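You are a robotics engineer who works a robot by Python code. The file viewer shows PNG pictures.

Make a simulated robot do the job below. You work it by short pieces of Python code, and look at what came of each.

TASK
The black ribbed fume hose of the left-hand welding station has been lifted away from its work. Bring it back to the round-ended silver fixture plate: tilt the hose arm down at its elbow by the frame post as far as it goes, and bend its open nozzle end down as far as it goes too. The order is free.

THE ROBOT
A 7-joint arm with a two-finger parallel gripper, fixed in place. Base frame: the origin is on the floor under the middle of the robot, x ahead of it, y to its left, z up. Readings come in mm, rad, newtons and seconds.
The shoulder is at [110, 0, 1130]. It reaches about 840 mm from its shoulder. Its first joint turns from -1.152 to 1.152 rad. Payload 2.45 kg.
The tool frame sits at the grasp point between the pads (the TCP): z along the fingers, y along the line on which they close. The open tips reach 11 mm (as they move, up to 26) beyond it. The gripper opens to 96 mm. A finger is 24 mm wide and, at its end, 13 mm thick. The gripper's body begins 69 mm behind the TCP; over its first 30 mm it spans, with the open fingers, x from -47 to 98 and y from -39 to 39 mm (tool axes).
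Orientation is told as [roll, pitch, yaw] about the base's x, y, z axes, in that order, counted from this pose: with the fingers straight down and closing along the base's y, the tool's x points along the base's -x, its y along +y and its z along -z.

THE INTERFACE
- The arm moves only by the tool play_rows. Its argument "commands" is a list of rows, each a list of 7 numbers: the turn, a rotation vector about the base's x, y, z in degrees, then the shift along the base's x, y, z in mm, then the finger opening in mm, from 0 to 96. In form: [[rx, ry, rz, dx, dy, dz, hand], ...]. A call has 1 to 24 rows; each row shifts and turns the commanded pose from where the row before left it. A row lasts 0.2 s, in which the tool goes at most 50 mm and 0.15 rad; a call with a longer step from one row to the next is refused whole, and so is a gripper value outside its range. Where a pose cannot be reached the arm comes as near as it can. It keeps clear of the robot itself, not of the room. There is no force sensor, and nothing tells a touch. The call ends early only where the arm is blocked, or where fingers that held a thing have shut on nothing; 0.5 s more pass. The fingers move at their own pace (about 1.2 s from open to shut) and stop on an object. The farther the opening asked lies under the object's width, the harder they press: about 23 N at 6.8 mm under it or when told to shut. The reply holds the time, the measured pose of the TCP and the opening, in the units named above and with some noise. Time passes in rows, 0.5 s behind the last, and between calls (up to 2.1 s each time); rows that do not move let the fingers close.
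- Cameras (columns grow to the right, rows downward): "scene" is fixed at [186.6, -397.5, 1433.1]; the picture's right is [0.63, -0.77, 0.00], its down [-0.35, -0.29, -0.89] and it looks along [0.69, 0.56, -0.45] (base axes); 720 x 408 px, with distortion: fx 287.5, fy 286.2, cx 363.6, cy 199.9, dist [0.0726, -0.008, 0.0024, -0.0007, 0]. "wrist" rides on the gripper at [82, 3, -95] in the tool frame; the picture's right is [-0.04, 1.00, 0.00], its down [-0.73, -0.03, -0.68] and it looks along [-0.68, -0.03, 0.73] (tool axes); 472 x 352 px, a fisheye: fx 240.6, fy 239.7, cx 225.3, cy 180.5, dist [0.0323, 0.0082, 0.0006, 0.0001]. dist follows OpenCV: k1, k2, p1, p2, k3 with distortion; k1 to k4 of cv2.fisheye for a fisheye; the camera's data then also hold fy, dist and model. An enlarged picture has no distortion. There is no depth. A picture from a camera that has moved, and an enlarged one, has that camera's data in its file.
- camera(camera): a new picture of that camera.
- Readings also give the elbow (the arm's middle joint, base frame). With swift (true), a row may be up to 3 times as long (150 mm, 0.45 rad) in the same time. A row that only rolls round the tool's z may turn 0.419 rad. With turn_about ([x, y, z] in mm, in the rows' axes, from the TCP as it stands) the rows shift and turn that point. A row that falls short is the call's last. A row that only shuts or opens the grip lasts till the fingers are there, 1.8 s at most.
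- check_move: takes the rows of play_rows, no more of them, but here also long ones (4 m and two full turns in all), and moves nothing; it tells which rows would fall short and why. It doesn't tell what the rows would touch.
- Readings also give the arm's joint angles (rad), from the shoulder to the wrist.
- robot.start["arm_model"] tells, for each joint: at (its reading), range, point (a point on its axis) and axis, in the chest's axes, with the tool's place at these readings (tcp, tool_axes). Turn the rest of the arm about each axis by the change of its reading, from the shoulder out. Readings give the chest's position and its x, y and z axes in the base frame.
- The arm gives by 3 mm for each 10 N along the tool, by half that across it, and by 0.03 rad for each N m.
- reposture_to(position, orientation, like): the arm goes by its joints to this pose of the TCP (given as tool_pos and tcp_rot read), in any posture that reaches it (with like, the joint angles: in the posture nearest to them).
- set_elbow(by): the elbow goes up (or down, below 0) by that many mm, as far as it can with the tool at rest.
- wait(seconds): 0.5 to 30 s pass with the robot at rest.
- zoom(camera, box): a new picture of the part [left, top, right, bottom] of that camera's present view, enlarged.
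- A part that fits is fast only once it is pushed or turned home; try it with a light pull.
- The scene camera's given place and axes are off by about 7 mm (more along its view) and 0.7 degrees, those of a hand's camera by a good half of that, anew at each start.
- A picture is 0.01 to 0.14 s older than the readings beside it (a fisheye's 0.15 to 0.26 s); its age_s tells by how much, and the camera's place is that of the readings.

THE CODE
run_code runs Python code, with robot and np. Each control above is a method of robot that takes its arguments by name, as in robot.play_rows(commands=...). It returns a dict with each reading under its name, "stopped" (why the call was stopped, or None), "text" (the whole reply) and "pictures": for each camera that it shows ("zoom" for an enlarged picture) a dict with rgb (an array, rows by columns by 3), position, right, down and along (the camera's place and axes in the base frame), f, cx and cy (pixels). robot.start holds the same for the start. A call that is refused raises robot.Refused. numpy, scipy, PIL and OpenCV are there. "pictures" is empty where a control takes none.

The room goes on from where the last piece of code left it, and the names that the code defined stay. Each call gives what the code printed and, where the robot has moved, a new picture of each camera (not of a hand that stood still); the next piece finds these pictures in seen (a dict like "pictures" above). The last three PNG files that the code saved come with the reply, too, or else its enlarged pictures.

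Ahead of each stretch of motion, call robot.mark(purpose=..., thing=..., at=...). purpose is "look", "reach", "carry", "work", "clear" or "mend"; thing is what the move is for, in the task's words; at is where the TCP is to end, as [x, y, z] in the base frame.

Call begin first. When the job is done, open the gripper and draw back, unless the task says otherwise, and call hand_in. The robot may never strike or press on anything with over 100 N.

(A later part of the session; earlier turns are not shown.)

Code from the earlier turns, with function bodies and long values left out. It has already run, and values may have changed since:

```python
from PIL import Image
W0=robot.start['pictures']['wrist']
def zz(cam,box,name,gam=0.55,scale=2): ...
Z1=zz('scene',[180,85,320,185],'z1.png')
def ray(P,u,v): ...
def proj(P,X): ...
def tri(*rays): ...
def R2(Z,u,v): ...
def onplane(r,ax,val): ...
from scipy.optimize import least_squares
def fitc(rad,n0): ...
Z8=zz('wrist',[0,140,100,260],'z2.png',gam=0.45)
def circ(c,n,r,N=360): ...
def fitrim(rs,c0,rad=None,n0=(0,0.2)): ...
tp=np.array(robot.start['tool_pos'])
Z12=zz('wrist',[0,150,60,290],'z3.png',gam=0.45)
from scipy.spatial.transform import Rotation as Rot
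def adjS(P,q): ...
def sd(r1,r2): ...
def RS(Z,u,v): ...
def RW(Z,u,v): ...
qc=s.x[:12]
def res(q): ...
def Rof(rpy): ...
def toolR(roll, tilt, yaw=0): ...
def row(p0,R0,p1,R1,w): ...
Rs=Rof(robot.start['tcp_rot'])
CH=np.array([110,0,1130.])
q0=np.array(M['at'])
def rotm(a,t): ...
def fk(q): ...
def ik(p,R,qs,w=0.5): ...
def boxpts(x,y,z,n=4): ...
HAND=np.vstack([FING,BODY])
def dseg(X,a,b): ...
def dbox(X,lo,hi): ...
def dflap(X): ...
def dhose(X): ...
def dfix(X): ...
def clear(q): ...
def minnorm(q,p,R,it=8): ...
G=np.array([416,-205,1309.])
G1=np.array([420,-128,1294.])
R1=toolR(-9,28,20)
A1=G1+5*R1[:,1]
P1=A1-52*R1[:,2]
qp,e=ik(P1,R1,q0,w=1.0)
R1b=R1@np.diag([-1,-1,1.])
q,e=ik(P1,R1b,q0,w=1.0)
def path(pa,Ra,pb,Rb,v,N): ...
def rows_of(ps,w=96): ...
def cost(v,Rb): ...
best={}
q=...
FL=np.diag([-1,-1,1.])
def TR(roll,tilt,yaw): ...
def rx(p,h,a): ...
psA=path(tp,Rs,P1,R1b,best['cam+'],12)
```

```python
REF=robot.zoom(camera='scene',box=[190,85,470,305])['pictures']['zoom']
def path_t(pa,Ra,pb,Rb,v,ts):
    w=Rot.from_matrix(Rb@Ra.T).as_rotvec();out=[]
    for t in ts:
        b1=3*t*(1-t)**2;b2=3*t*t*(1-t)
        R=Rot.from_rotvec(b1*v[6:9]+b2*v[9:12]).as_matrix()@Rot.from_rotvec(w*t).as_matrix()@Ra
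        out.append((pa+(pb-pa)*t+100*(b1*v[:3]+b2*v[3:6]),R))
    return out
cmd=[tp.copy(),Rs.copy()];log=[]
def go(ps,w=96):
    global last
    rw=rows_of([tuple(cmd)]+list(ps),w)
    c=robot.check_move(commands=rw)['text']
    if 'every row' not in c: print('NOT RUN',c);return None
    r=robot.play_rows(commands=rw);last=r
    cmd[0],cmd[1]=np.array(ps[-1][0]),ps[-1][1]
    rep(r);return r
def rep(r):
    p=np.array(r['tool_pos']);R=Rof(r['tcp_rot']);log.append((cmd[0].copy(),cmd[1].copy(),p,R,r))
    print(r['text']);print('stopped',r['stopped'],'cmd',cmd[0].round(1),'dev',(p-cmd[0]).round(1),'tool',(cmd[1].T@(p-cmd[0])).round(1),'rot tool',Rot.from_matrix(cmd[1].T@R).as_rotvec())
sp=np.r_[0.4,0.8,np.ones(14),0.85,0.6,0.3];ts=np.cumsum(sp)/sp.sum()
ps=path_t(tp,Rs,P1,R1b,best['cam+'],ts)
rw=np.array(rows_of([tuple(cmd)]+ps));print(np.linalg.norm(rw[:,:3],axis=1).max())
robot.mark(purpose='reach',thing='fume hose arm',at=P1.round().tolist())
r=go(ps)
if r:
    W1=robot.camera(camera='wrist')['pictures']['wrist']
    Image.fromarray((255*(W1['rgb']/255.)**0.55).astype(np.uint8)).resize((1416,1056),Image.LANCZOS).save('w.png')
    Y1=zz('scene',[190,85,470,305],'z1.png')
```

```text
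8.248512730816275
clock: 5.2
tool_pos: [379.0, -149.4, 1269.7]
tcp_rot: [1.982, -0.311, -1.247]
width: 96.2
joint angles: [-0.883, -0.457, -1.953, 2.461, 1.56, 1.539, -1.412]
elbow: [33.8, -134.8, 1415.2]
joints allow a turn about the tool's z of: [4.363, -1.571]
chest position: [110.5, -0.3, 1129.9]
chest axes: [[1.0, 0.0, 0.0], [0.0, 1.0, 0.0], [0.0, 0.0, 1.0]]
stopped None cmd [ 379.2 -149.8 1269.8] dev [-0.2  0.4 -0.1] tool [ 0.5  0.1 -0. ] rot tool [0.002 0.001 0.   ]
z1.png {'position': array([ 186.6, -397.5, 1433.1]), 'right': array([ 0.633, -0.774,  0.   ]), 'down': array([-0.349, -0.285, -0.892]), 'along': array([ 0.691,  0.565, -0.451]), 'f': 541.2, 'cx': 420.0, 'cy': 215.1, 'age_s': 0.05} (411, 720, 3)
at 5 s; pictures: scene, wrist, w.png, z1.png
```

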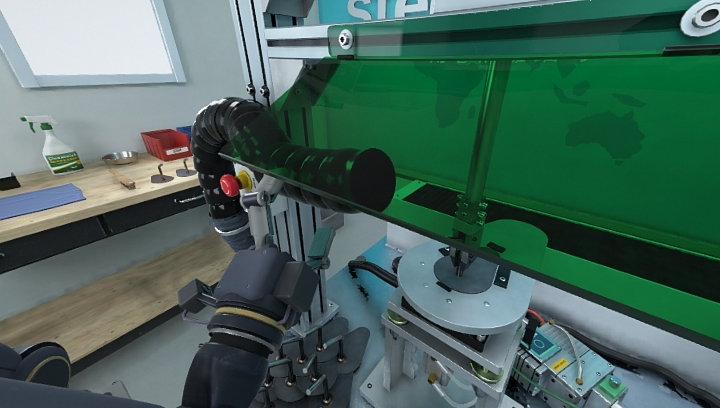

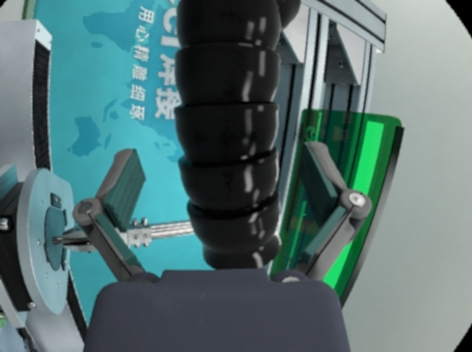

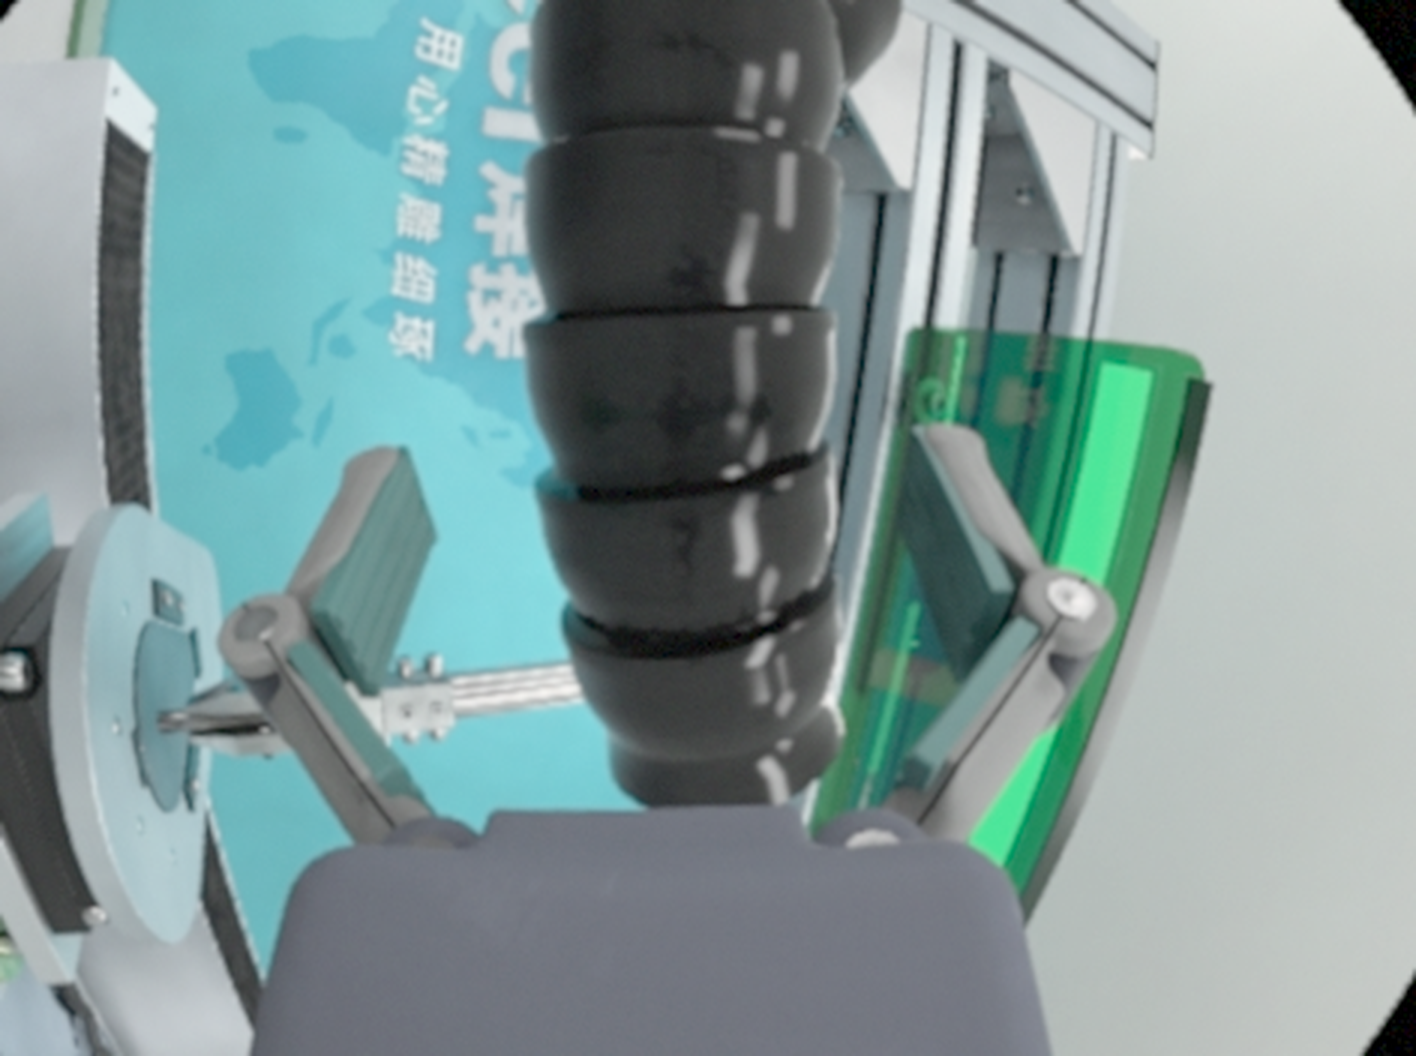

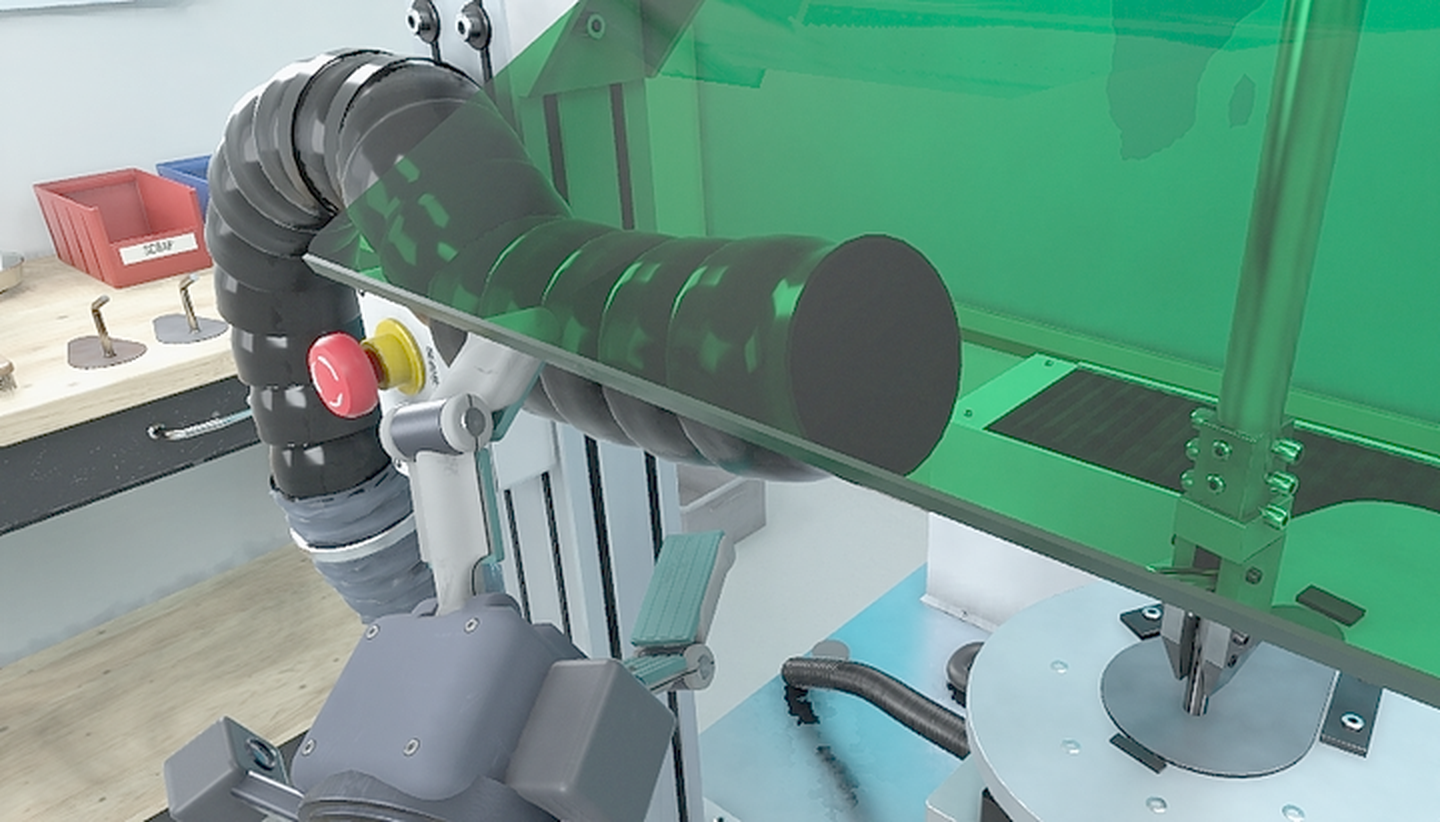

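```python
dpt=Rs.T@qc[6:9];drt=Rs.T@qc[9:12]
def adjW(P,R): return adjS(P,np.r_[R@dpt,R@drt])
def R3(P,u,v): return ray(P,(u+.5)/3-.5,(v+.5)/3-.5)
Rn=Rof(last['tcp_rot']);W1a=adjW(W1,Rn)
e1={'D':[(526,165),(840,165)],'C':[(525,326),(835,313)],'B':[(536,487),(830,455)],'A':[(562,620),(836,590)],'N':[(611,760),(843,730)]}
def mid(r1,r2):
    d=r1[1]+r2[1];d/=np.linalg.norm(d);return (r1[0],d),np.arccos(d@r1[1])
e0={'D':(Z8,(838,229),(835,648)),'C':(Z8,(610,238),(625,659)),'B':(Z12,(545,130),(585,513)),'A':(Z12,(320,152),(370,541))}
for k in e1:
    m,h=mid(R3(W1a,*e1[k][0]),R3(W1a,*e1[k][1]))
    c=m[0]+m[1]*37/np.sin(h)
    mu,hu=mid(R3(W1,*e1[k][0]),R3(W1,*e1[k][1]));cu=mu[0]+mu[1]*37/np.sin(hu)
    print(k,c.round(1),'tool',(Rn.T@(c-A1)).round(1),'uncal',(Rn.T@(cu-A1)).round(1),end=' ')
    if k in e0:
        Z,a,b=e0[k];m0,h0=mid(RW(Z,*a),RW(Z,*b));X,e=tri(m,m0);print(X,e,np.linalg.norm(X-m[0])*np.sin(h),np.linalg.norm(X-m0[0])*np.sin(h0))
print()
print('flap corner',tri(R3(W1a,1205,382),RS(Z1,460,562)))
pn=np.array(last['tool_pos'])
print(proj(adjS(Y1,qc[:6]),[pn+Rn@np.array([-13,s*60.3,-35]) for s in (1,-1)])*2+.5)
Y2=zz('wrist',[140,0,330,190],'z1.png',gam=0.45)
Y3=zz('scene',[190,85,330,205],'z2.png',gam=0.45)
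```

```text
D [ 427.2  -72.9 1293.3] tool [47.8  8.6 28.2] uncal [43.6  3.8 30.8] [ 421.5  -74.  1290.2] [0.3, 0.3] 35.65189918886893 36.83927965868205
C [ 425.4 -111.2 1295.8] tool [12.9  6.4 12. ] uncal [ 8.8  1.7 14.7] [ 419.8 -111.  1292.7] [0.2, 0.2] 35.65244821991843 36.79293669525206
B [ 424.2 -149.5 1300.4] tool [-22.6   5.6  -2.8] uncal [-26.7   1.1  -0.2] [ 418.7 -147.8 1297.1] [0.3, 0.3] 35.65778724466489 37.01442192798722
A [ 421.6 -186.6 1308.3] tool [-57.8   8.6 -17.2] uncal [-61.9   4.1 -14.6] [ 415.9 -183.3 1304.3] [0.6, 0.6] 35.54982311807599 36.6839753505286
N [ 425.4 -240.  1327.6] tool [-113.    16.2  -28.4] uncal [-117.1   11.9  -25.8] 
flap corner (array([ 320. , -106.2, 1344.9]), [1.4, 1.4])
[[478.562 418.197]
 [705.686 662.715]]
z1.png {'position': array([ 274. , -113.2, 1212.2]), 'right': array([-0.455,  0.103,  0.884]), 'down': array([-0.325, -0.944, -0.058]), 'along': array([ 0.829, -0.314,  0.463]), 'f': 462.4, 'cx': 208.9, 'cy': 452.3, 'age_s': 0.19} (472, 472, 3)
z2.png {'position': array([ 186.6, -397.5, 1433.1]), 'right': array([ 0.633, -0.774,  0.   ]), 'down': array([-0.349, -0.285, -0.892]), 'along': array([ 0.691,  0.565, -0.451]), 'f': 990.2, 'cx': 708.7, 'cy': 393.7, 'age_s': 0.05} (411, 720, 3)
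at 5 s; pictures: z1.png, z2.png
```

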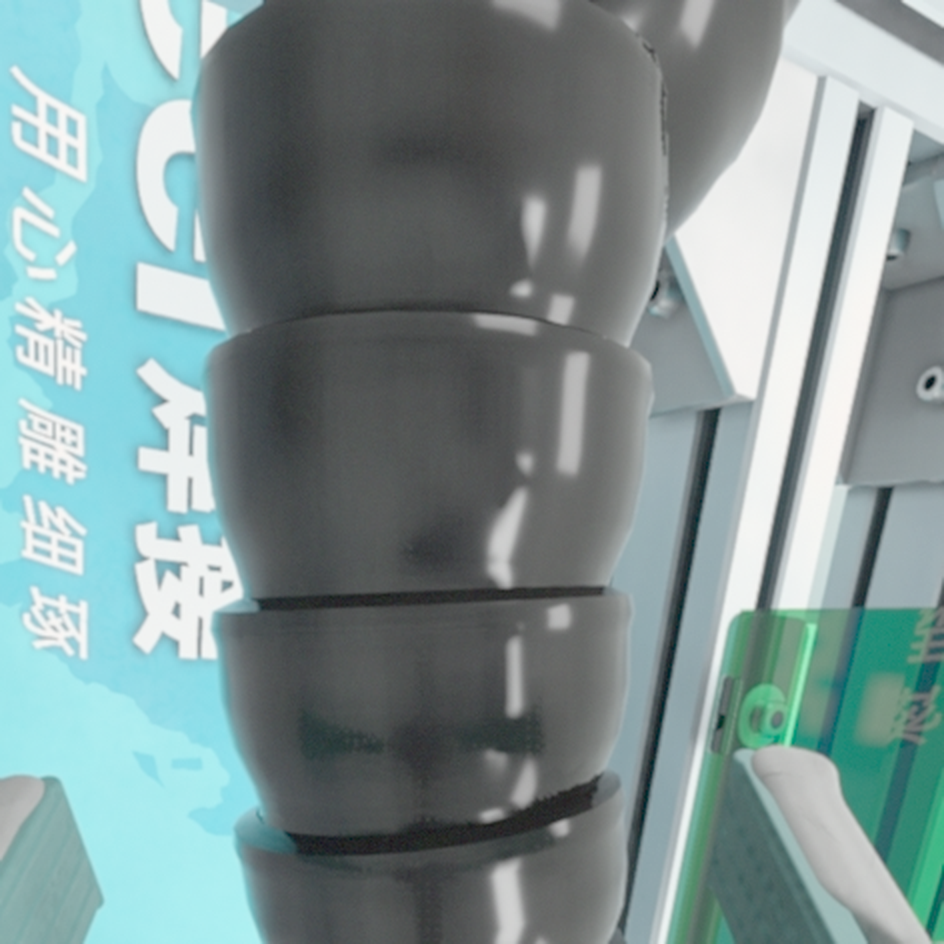

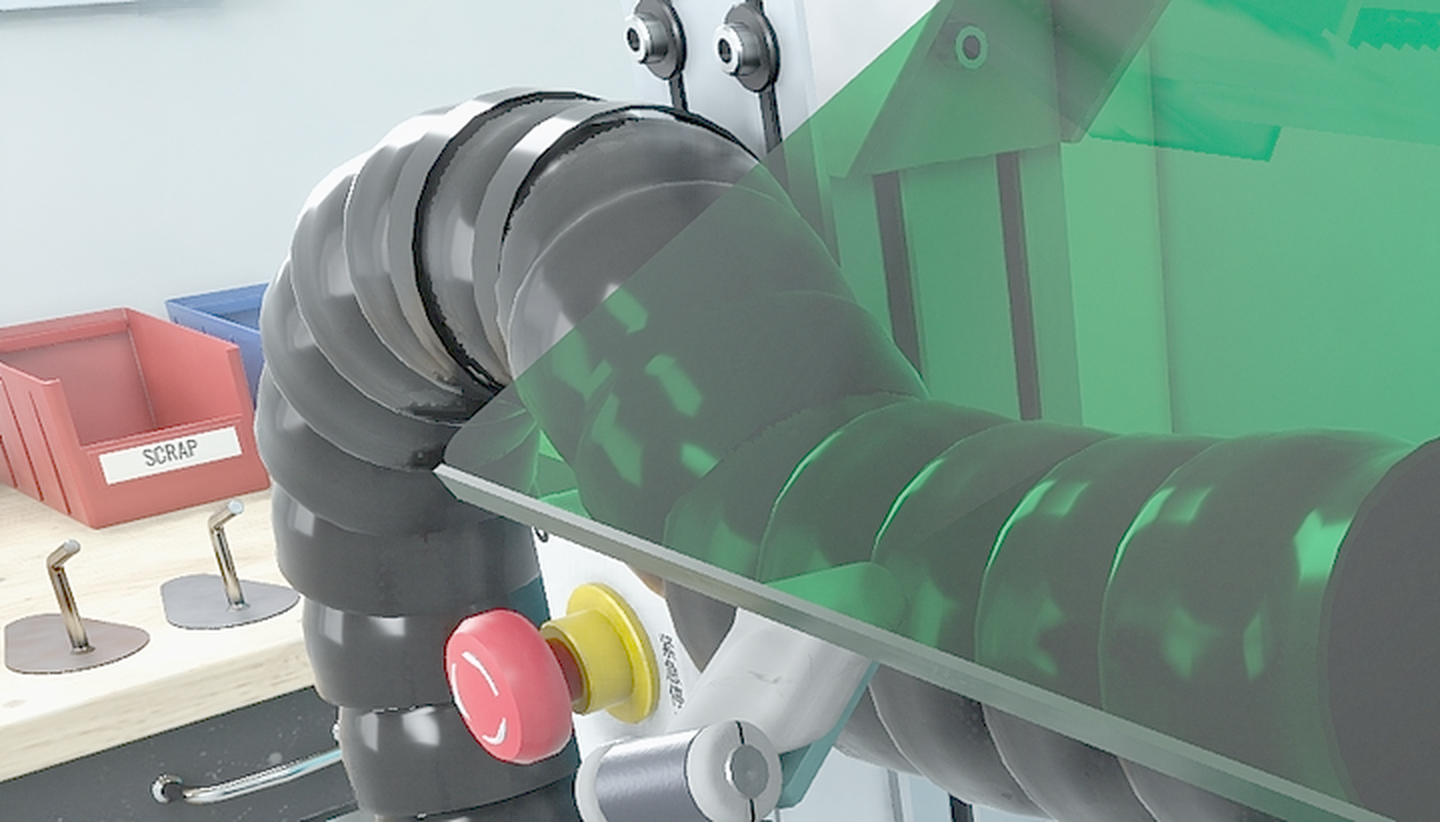

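```python
H1=(-38,1291);Bc=np.array([418.5,-153,1298.])
def armpose(a,off=12,tilt=None):
    tilt=np.interp(a,[0,30,50],[29,-3,-18]) if tilt is None else tilt
    R=TR(-9+a,tilt,20);return rx(Bc,H1,a)-off*R[:,1]+2*R[:,2],R
pin,Rin=armpose(0,7)
ps=path_t(cmd[0],cmd[1],pin,Rin,np.zeros(12),[0.2,0.5,0.8,1])
print([round(dflap(p+HAND@R.T).min(),1) for p,R in ps])
robot.mark(purpose='reach',thing='fume hose arm',at=pin.round().tolist())
r=go(ps)
if r and not r['stopped'] and np.linalg.norm(np.array(r['tool_pos'])-cmd[0])<2.5:
    ps=[armpose(a,o) for a,o in [(0.5,11),(3,12),(6,12),(9,12),(12,12),(14,12)]]
    robot.mark(purpose='work',thing='fume hose arm',at=ps[-1][0].round().tolist())
    r=go(ps)
def views():
    W=robot.camera(camera='wrist')['pictures']['wrist']
    Image.fromarray((255*(W['rgb']/255.)**0.55).astype(np.uint8)).resize((1416,1056),Image.LANCZOS).save('w.png')
    z=robot.zoom(camera='scene',box=[190,85,470,305])['pictures']['zoom']
    Image.fromarray((255*(z['rgb']/255.)**0.55).astype(np.uint8)).resize((1440,822),Image.LANCZOS).save('z1.png')
    return adjW(W,Rof(last['tcp_rot'])),adjS(z,qc[:6])
V2=views()
```

```text
[np.float64(14.3), np.float64(14.0), np.float64(14.6), np.float64(15.0)]
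clock: 6.4
tool_pos: [424.6, -151.5, 1295.4]
tcp_rot: [2.001, -0.315, -1.25]
width: 96.2
joint angles: [-0.97, -0.529, -1.831, 2.367, 1.674, 1.382, -1.393]
elbow: [36.6, -154.9, 1405.2]
joints allow a turn about the tool's z of: [0.0, -1.571]
chest position: [110.5, -0.3, 1129.9]
chest axes: [[1.0, 0.0, 0.0], [0.0, 1.0, 0.0], [0.0, 0.0, 1.0]]
stopped None cmd [ 423.5 -153.1 1292.7] dev [1.1 1.6 2.7] tool [0.3 2.  2.6] rot tool [-0.     0.     0.001]
at 6 s; pictures: scene, wrist, w.png, z1.png
```

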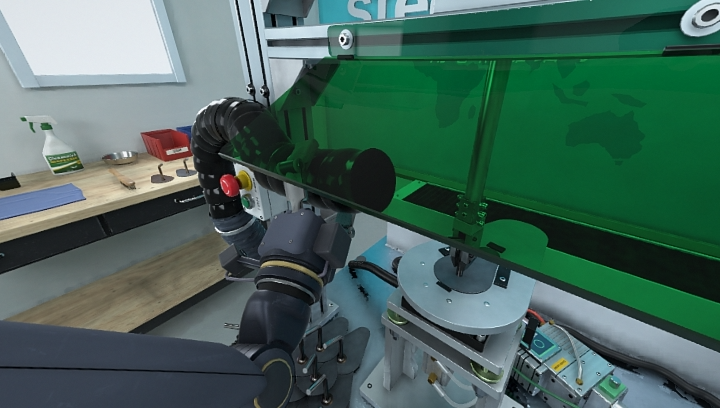

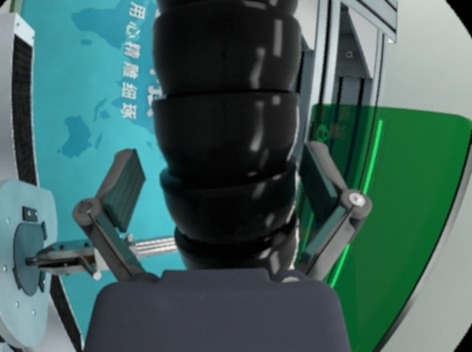

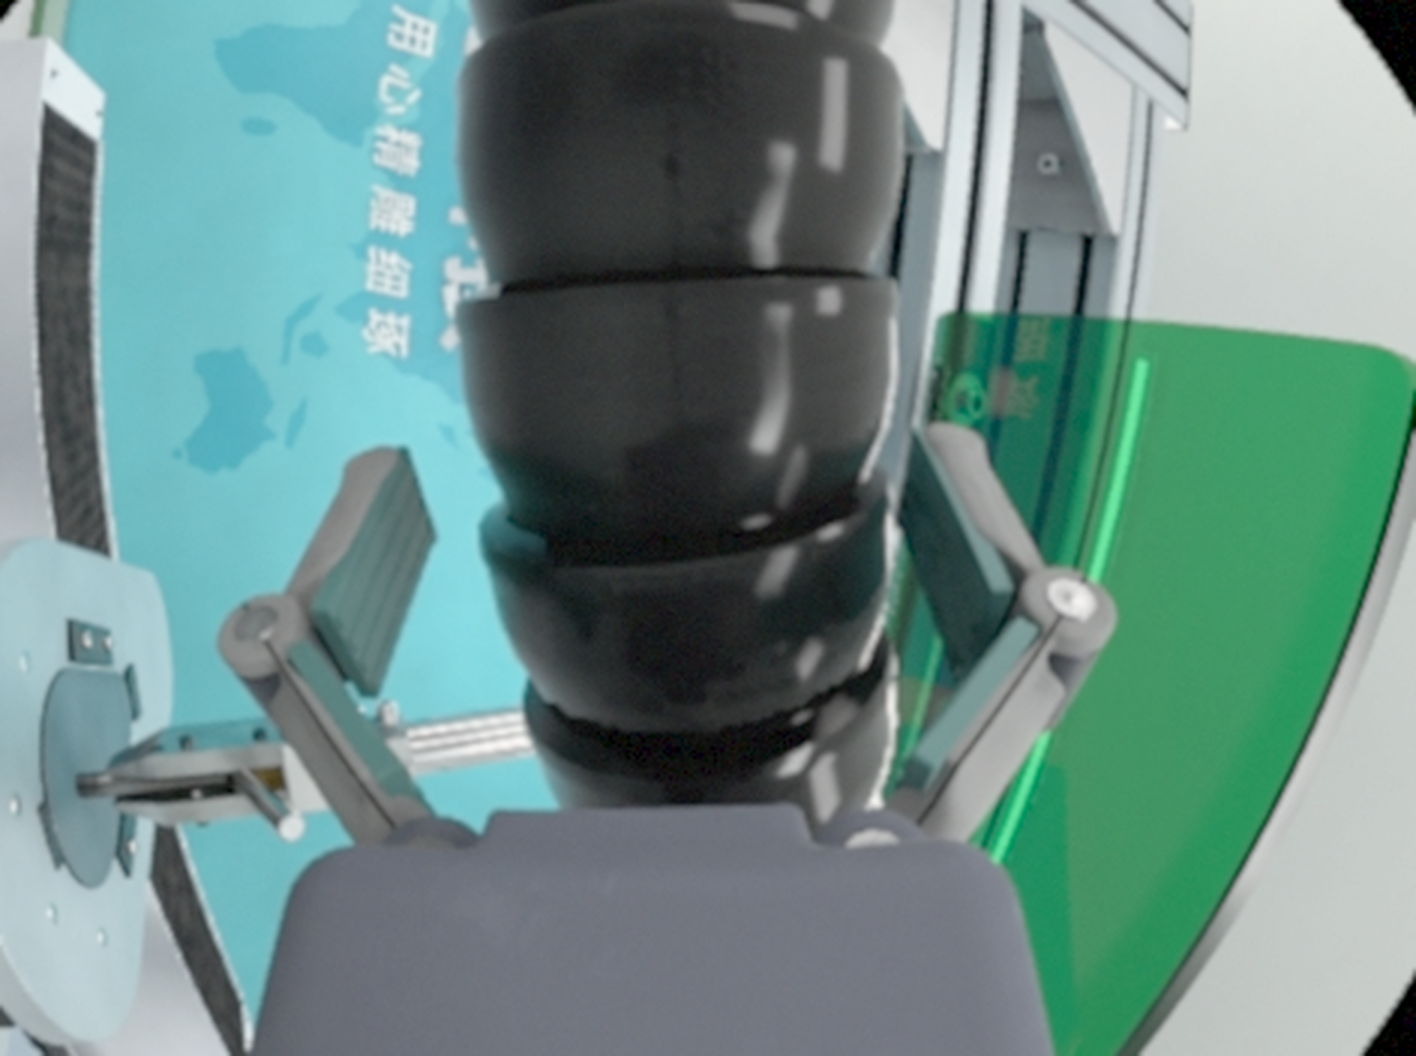

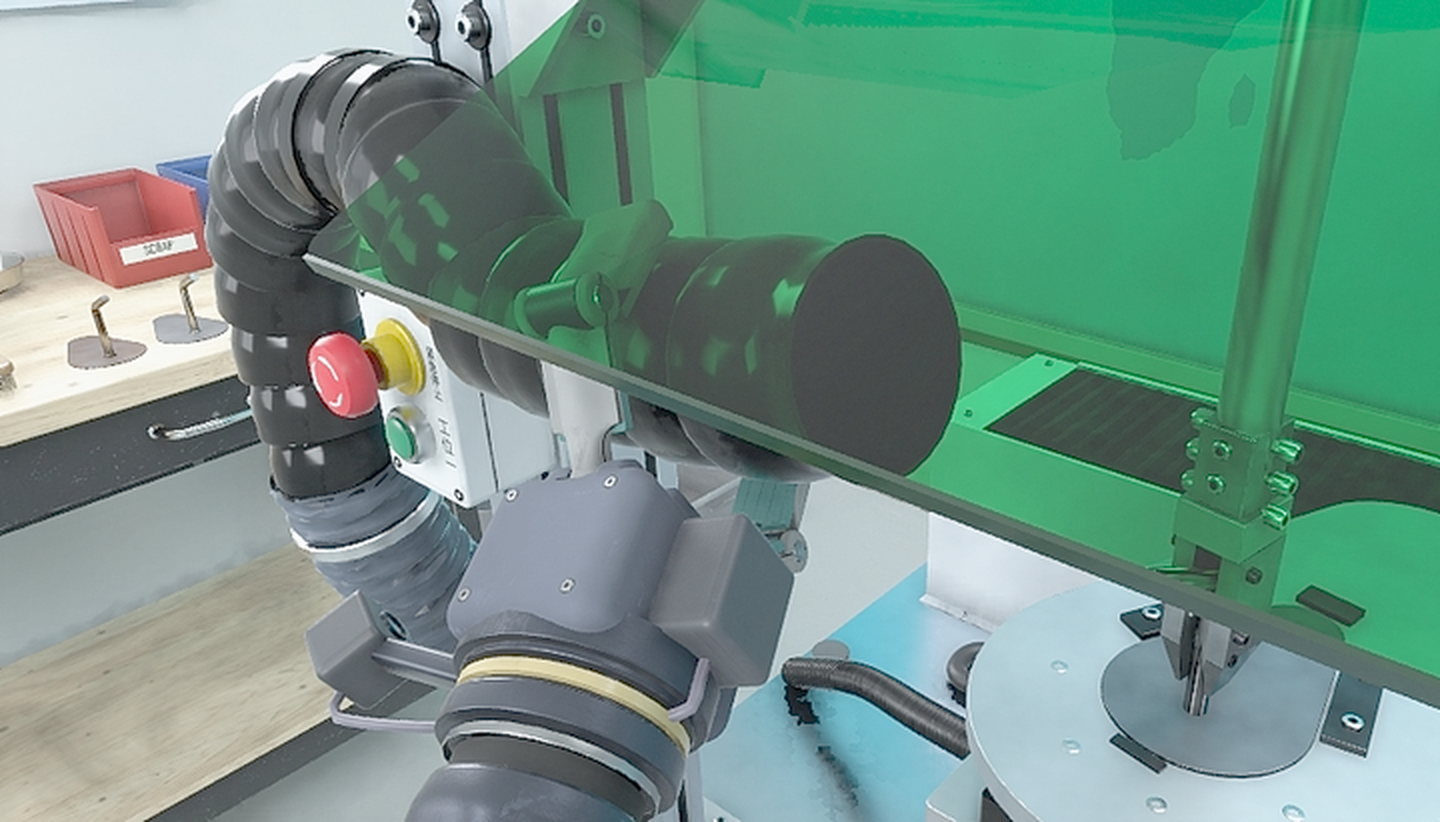

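```python
for i in range(3):
    r=robot.camera(camera='scene');print({k:v for k,v in r.items() if k!='pictures'})
Y2=zz('wrist',[250,120,370,260],'z1.png',gam=0.5)
```

```text
{'stopped': None, 'text': 'taken', 'taken': ''}
{'stopped': None, 'text': 'taken', 'taken': ''}
{'stopped': None, 'text': 'taken', 'taken': ''}
z1.png {'position': array([ 319. , -116.6, 1233.5]), 'right': array([-0.471,  0.101,  0.876]), 'down': array([-0.325, -0.943, -0.066]), 'along': array([ 0.82 , -0.316,  0.478]), 'f': 697.0, 'cx': -44.7, 'cy': 201.9, 'age_s': 0.189} (472, 472, 3)
at 6 s; pictures: z1.png
```

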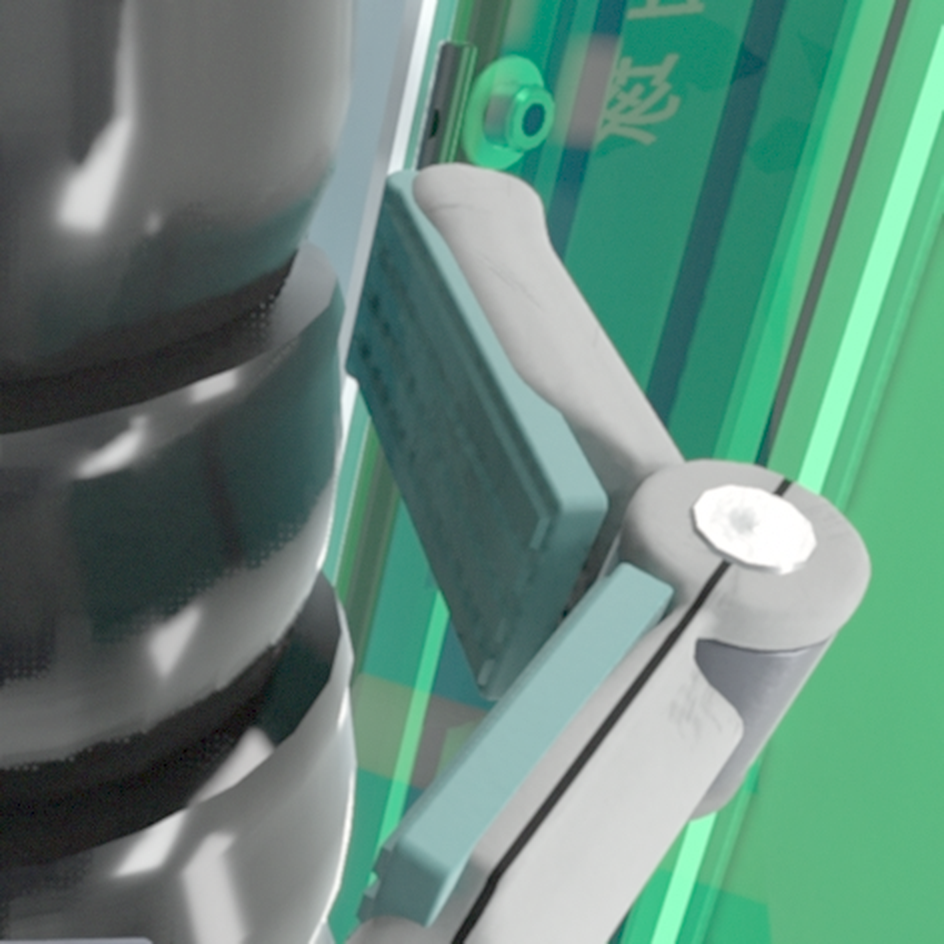

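```python
Cw=Rs.T@np.c_[W0['right'],W0['down'],W0['along']];cw=Rs.T@(W0['position']-tp)
def tcp_now(n=1):
    out=[]
    for i in range(n):
        W=robot.camera(camera='wrist')['pictures']['wrist'];R=np.c_[W['right'],W['down'],W['along']]@Cw.T;out.append(W['position']-R@cw)
    return np.array(out)
print(cw,tcp_now(3)-cmd[0])
ps=[armpose(a,o) for a,o in [(0.5,11),(3,12),(6,12),(9,12),(12,12),(14,12)]]
robot.mark(purpose='work',thing='fume hose arm',at=ps[-1][0].round().tolist())
r=go(ps)
print(tcp_now(2)-cmd[0])
V3=views()
```

```text
[ 81.704   1.737 -95.3  ] [[-0.802  1.601  2.221]
 [-0.802  1.601  2.221]
 [-0.802  1.601  2.221]]
clock: 8.1
tool_pos: [421.6, -149.8, 1260.1]
tcp_rot: [1.836, -0.008, -1.231]
width: 96.2
joint angles: [-0.881, -0.44, -1.81, 2.464, 1.723, 1.304, -1.127]
elbow: [39.7, -126.7, 1417.3]
joints allow a turn about the tool's z of: [1.571, -1.92]
chest position: [110.3, -0.3, 1129.9]
chest axes: [[1.0, 0.0, 0.0002], [0.0, 1.0, 0.0], [-0.0002, 0.0, 1.0]]
stopped None cmd [ 423.2 -149.6 1258.9] dev [-1.6 -0.2  1.2] tool [ 0.4  1.6 -1.2] rot tool [-0.005  0.003 -0.006]
[[-1.053  0.228  3.649]
 [-1.053  0.228  3.649]]
at 8 s; pictures: scene, wrist, w.png, z1.png
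```

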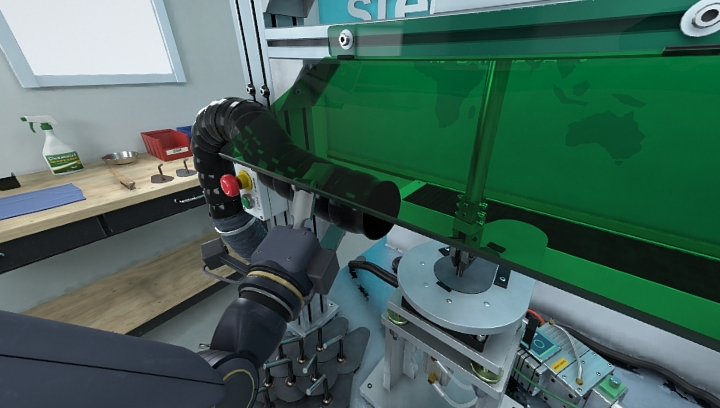

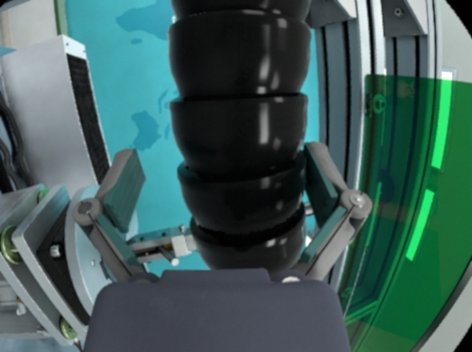

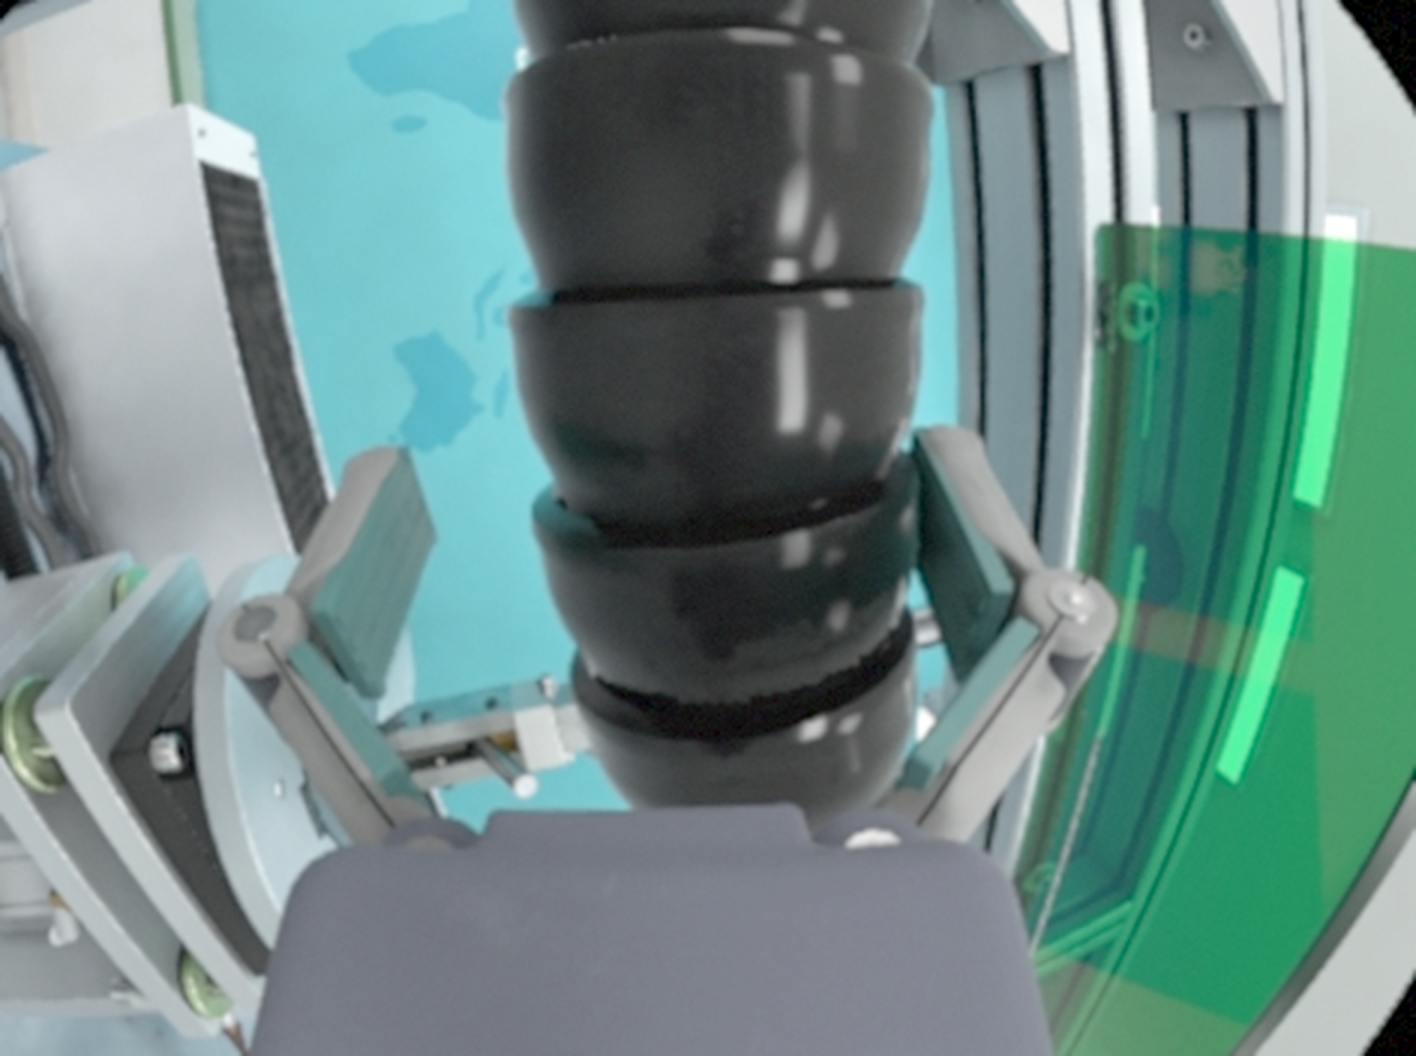

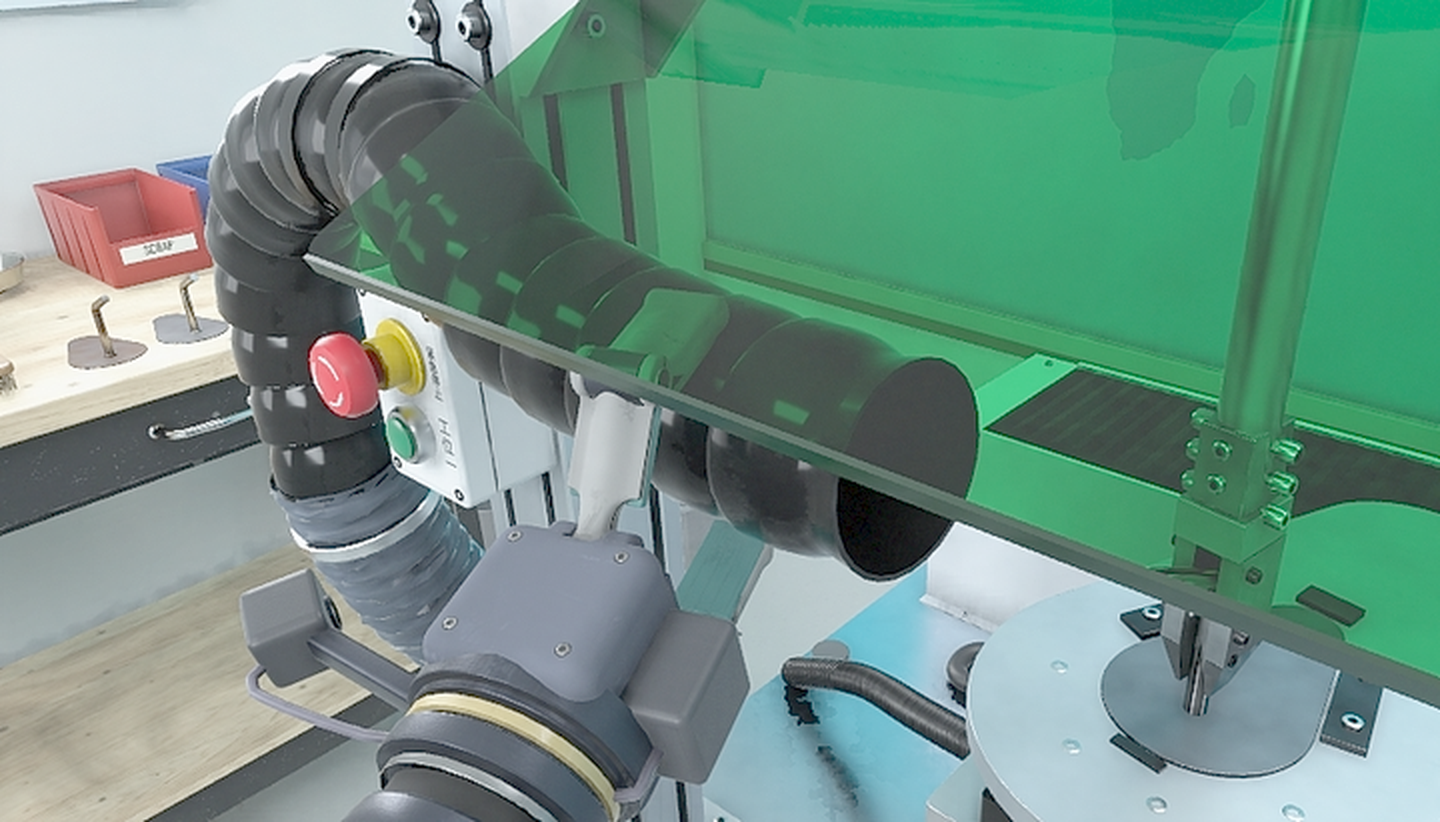

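```python
def ribs(W,e):
    out={}
    for k in e:
        m,h=mid(R3(W,*e[k][0]),R3(W,*e[k][1]));out[k]=m[0]+m[1]*35.65/np.sin(h);print(k,out[k].round(1))
    return out
r2=ribs(V2[0],{'D':[(461,80),(903,80)],'C':[(459,308),(896,280)],'B':[(480,537),(890,490)],'A':[(525,705),(893,660)]})
r3=ribs(V3[0],{'D':[(505,97),(933,97)],'C':[(510,311),(922,288)],'B':[(532,518),(920,478)],'A':[(572,675),(915,635)]})
def nozzle(Z,pts,c0,n0,rad=35):
    rs=[R2(Z,*p) for p in pts]
    def nn(q): return np.array([np.sin(q[3]),-np.cos(q[3])*np.cos(q[4]),np.cos(q[3])*np.sin(q[4])])
    def res(q):
        c=q[:3];n=nn(q);return [np.linalg.norm(o+d*((c-o)@n)/(d@n)-c)-rad for o,d in rs]
    s=least_squares(res,[*c0,*n0]);print('nozzle',s.x[:3].round(1),np.degrees(s.x[3:]).round(1),np.abs(s.fun).max().round(2));return s.x[:3],nn(s.x)
n2=nozzle(V2[1],[(875,235),(920,252),(950,298),(961,355),(952,420),(922,465),(797,415),(790,355),(802,290),(835,247)],[415,-228,1316],[0,0.25])
n3=nozzle(V3[1],[(925,358),(960,372),(977,415),(974,475),(950,535),(915,572),(880,581),(850,565),(836,520),(843,450),(868,398),(897,367)],[415,-228,1270],[0,0])
for rr in (r2,r3):
    d=rr['A']-rr['D'];print(np.degrees(np.arctan2(d[2],-d[1])),np.degrees(np.arctan2(d[0],-d[1])))
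```

```text
D [ 422.3  -72.1 1290.1]
C [ 421.4 -109.6 1292.9]
B [ 418.4 -148.3 1297.1]
A [ 415.3 -183.  1304.9]
D [ 425.7  -74.1 1283.2]
C [ 427.1 -110.6 1278.6]
B [ 424.  -147.6 1275.6]
A [ 425.1 -183.9 1276.3]
nozzle [ 415.1 -228.7 1316.1] [-3.8 16.9] 0.44
nozzle [ 427.8 -231.1 1276.1] [-2.4  5.3] 0.42
7.637498296491235 -3.6002817133024303
-3.6165146551035168 -0.31131987353678836
at 8 s; pictures: none, as the robot has not moved
```

```python
X0=np.array([r2[k] for k in 'DCBA']+[n2[0]]);obs=[(np.array([r3[k] for k in 'DCBA']+[n3[0]]),n3[1])]
def fith(obs):
    def res(q):
        h=np.array([425,q[0],q[1]]);a=np.array([1,q[2],q[3]]);a/=np.linalg.norm(a);out=[(q[0]+36)/6,(q[1]-1293)/4,q[2]/0.1]
        for (X,n),t in zip(obs,q[4:]):
            R=Rot.from_rotvec(a*np.radians(t));E=R.apply(X0-h)+h-X;out+=list(np.nan_to_num(E*[0.6,1,1]).ravel())+list((R.apply(n2[1])-n)*80)
        return out
    s=least_squares(res,[-36,1293,0,0.3]+[12]*len(obs));q=s.x;a=np.array([1,q[2],q[3]]);a/=np.linalg.norm(a);print(q,a,np.abs(s.fun).max());return np.array([425,q[0],q[1]]),a,q[4:]
h1,a1,th=fith(obs)
def arm_R(t): return Rot.from_rotvec(a1*np.radians(t))
def frame(c,d,tilt,yaw,off,dz=3):
    # hand astride a hose of centre c and direction d (towards the nozzle)
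    yy=-d/np.linalg.norm(d);xx=np.array([1.,0,0])-yy*yy[0];xx/=np.linalg.norm(xx);F=np.c_[xx,yy,np.cross(xx,yy)]
    R=F@TR(0,tilt,yaw);return c-off*R[:,1]+dz*R[:,2],R
dB=np.array([-0.06,-1,0.16])
def armpose(t,off=12):
    return frame(arm_R(t).apply(Bc-h1)+h1,arm_R(t).apply(dB),np.interp(t,[12,30,50],[14,-3,-18]),np.interp(t,[12,30],[21,20]),off,np.interp(t,[12,20],[0,3]))
print(cmd[0])
for t in (12,16,20,25,30,35,40,45,50):
    p,R=armpose(t);print(t,p.round(1),np.degrees(Rot.from_matrix(R@cmd[1].T).magnitude()).round(1),np.linalg.norm(p-216.6*R[:,2]-CH).round(),'nozzle',(arm_R(t).apply(n2[0]-h1)+h1).round(),dfix(p+HAND@R.T).min().round())
print(robot.check_move(commands=rows_of([tuple(cmd)]+[armpose(t) for t in range(16,52,3)]))['text'])
```

```text
[ -38.237 1286.583   -0.06     0.29    12.029] [ 0.959 -0.057  0.278] 2.576631414628463
[ 423.24  -149.621 1258.89 ]
12 [ 428.1 -152.7 1263.2] 2.9 271.0 nozzle [ 426. -231. 1277.] 95.0
16 [ 431.  -150.2 1255.7] 4.4 270.0 nozzle [ 430. -230. 1265.] 92.0
20 [ 433.9 -147.2 1248.4] 9.4 271.0 nozzle [ 434. -228. 1252.] 90.0
25 [ 435.8 -143.4 1239.2] 16.0 272.0 nozzle [ 439. -224. 1236.] 89.0
30 [ 437.6 -138.8 1230.4] 22.6 275.0 nozzle [ 443. -219. 1221.] 82.0
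35 [ 439.5 -133.4 1222.1] 28.4 278.0 nozzle [ 448. -212. 1206.] 75.0
40 [ 441.4 -127.4 1214.4] 34.1 282.0 nozzle [ 453. -204. 1192.] 69.0
45 [ 443.1 -120.7 1207.2] 39.8 285.0 nozzle [ 457. -195. 1179.] 63.0
50 [ 444.8 -113.5 1200.7] 45.5 289.0 nozzle [ 461. -185. 1166.] 59.0
would fall short: row 11, 12 (row 11: the arm would meet the robot's body; short by 3.0 mm and 0.035 rad; another posture of the arm reaches the last pose)
at 8 s; pictures: scene, wrist
```

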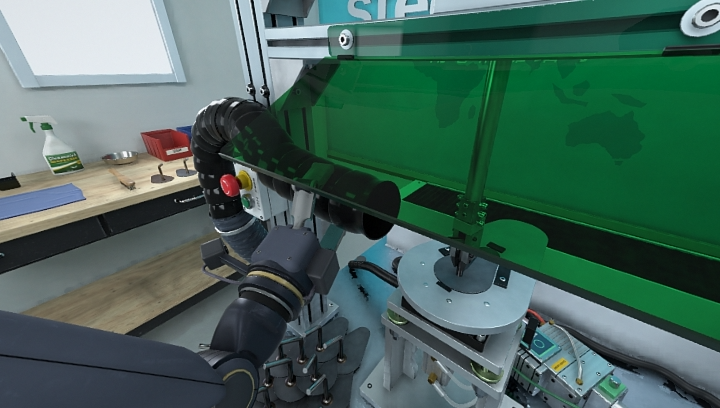

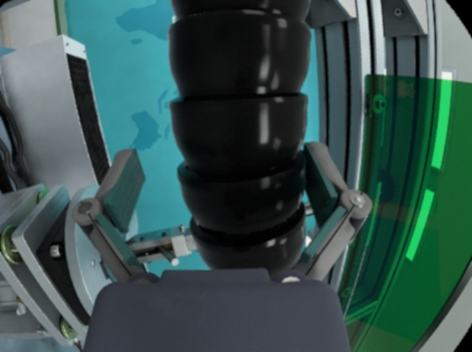

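```python
def armpose(t,off=12):
    return frame(arm_R(t).apply(Bc-h1)+h1,arm_R(t).apply(dB),np.interp(t,[14,30,50],[14,3,-9]),21,off,np.interp(t,[14,22],[-2,3]))
print([np.linalg.norm(p-216.6*R[:,2]-CH).round() for p,R in map(armpose,range(18,50,4))])
def devy(): return float(cmd[1][:,1]@(np.array(last['tool_pos'])-cmd[0]))
def rep(r):
    p=np.array(r['tool_pos']);R=Rof(r['tcp_rot']);log.append((cmd[0].copy(),cmd[1].copy(),p,R,r))
    print('t',r['clock'],'stopped',r['stopped'],'cmd',cmd[0].round(1),'dev tool',(cmd[1].T@(p-cmd[0])).round(1),'rot tool',Rot.from_matrix(cmd[1].T@R).as_rotvec(),'w',r['width'],r['joint angles'])
tc=14;shots=[]
robot.mark(purpose='work',thing='fume hose arm',at=armpose(30)[0].round().tolist())
while tc<30:
    r=go([armpose(tc+2),armpose(tc+4)])
    if not r: break
    tc+=4;V=views();shots.append((tc,V))
    if r['stopped'] or devy()>3.5: break
print(tc)
```

```text
[np.float64(268.0), np.float64(268.0), np.float64(268.0), np.float64(268.0), np.float64(268.0), np.float64(269.0), np.float64(269.0), np.float64(269.0)]
t 8.8 stopped None cmd [ 431.4 -149.4 1251.9] dev tool [ 0.9  1.8 -1.7] rot tool [-0.014 -0.003 -0.009] w 96.2 [-0.946, -0.503, -1.834, 2.435, 1.686, 1.241, -1.072]
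t 9.5 stopped None cmd [ 435.4 -145.8 1244.9] dev tool [-1.4  3.1 -0.8] rot tool [-0.015 -0.009 -0.003] w 96.2 [-0.972, -0.517, -1.843, 2.44, 1.689, 1.213, -1.004]
t 10.3 stopped None cmd [ 437.1 -142.5 1237.7] dev tool [ 0.3  2.1 -1.9] rot tool [-0.012 -0.004  0.001] w 96.2 [-0.995, -0.532, -1.859, 2.436, 1.663, 1.194, -0.925]
t 11.1 stopped None cmd [ 438.8 -138.7 1230.7] dev tool [-0.5  2.4 -1.5] rot tool [-0.015 -0.004 -0.002] w 96.2 [-1.049, -0.531, -1.915, 2.436, 1.655, 1.211, -0.869]
30
at 11 s; pictures: scene, wrist, w.png, z1.png
```

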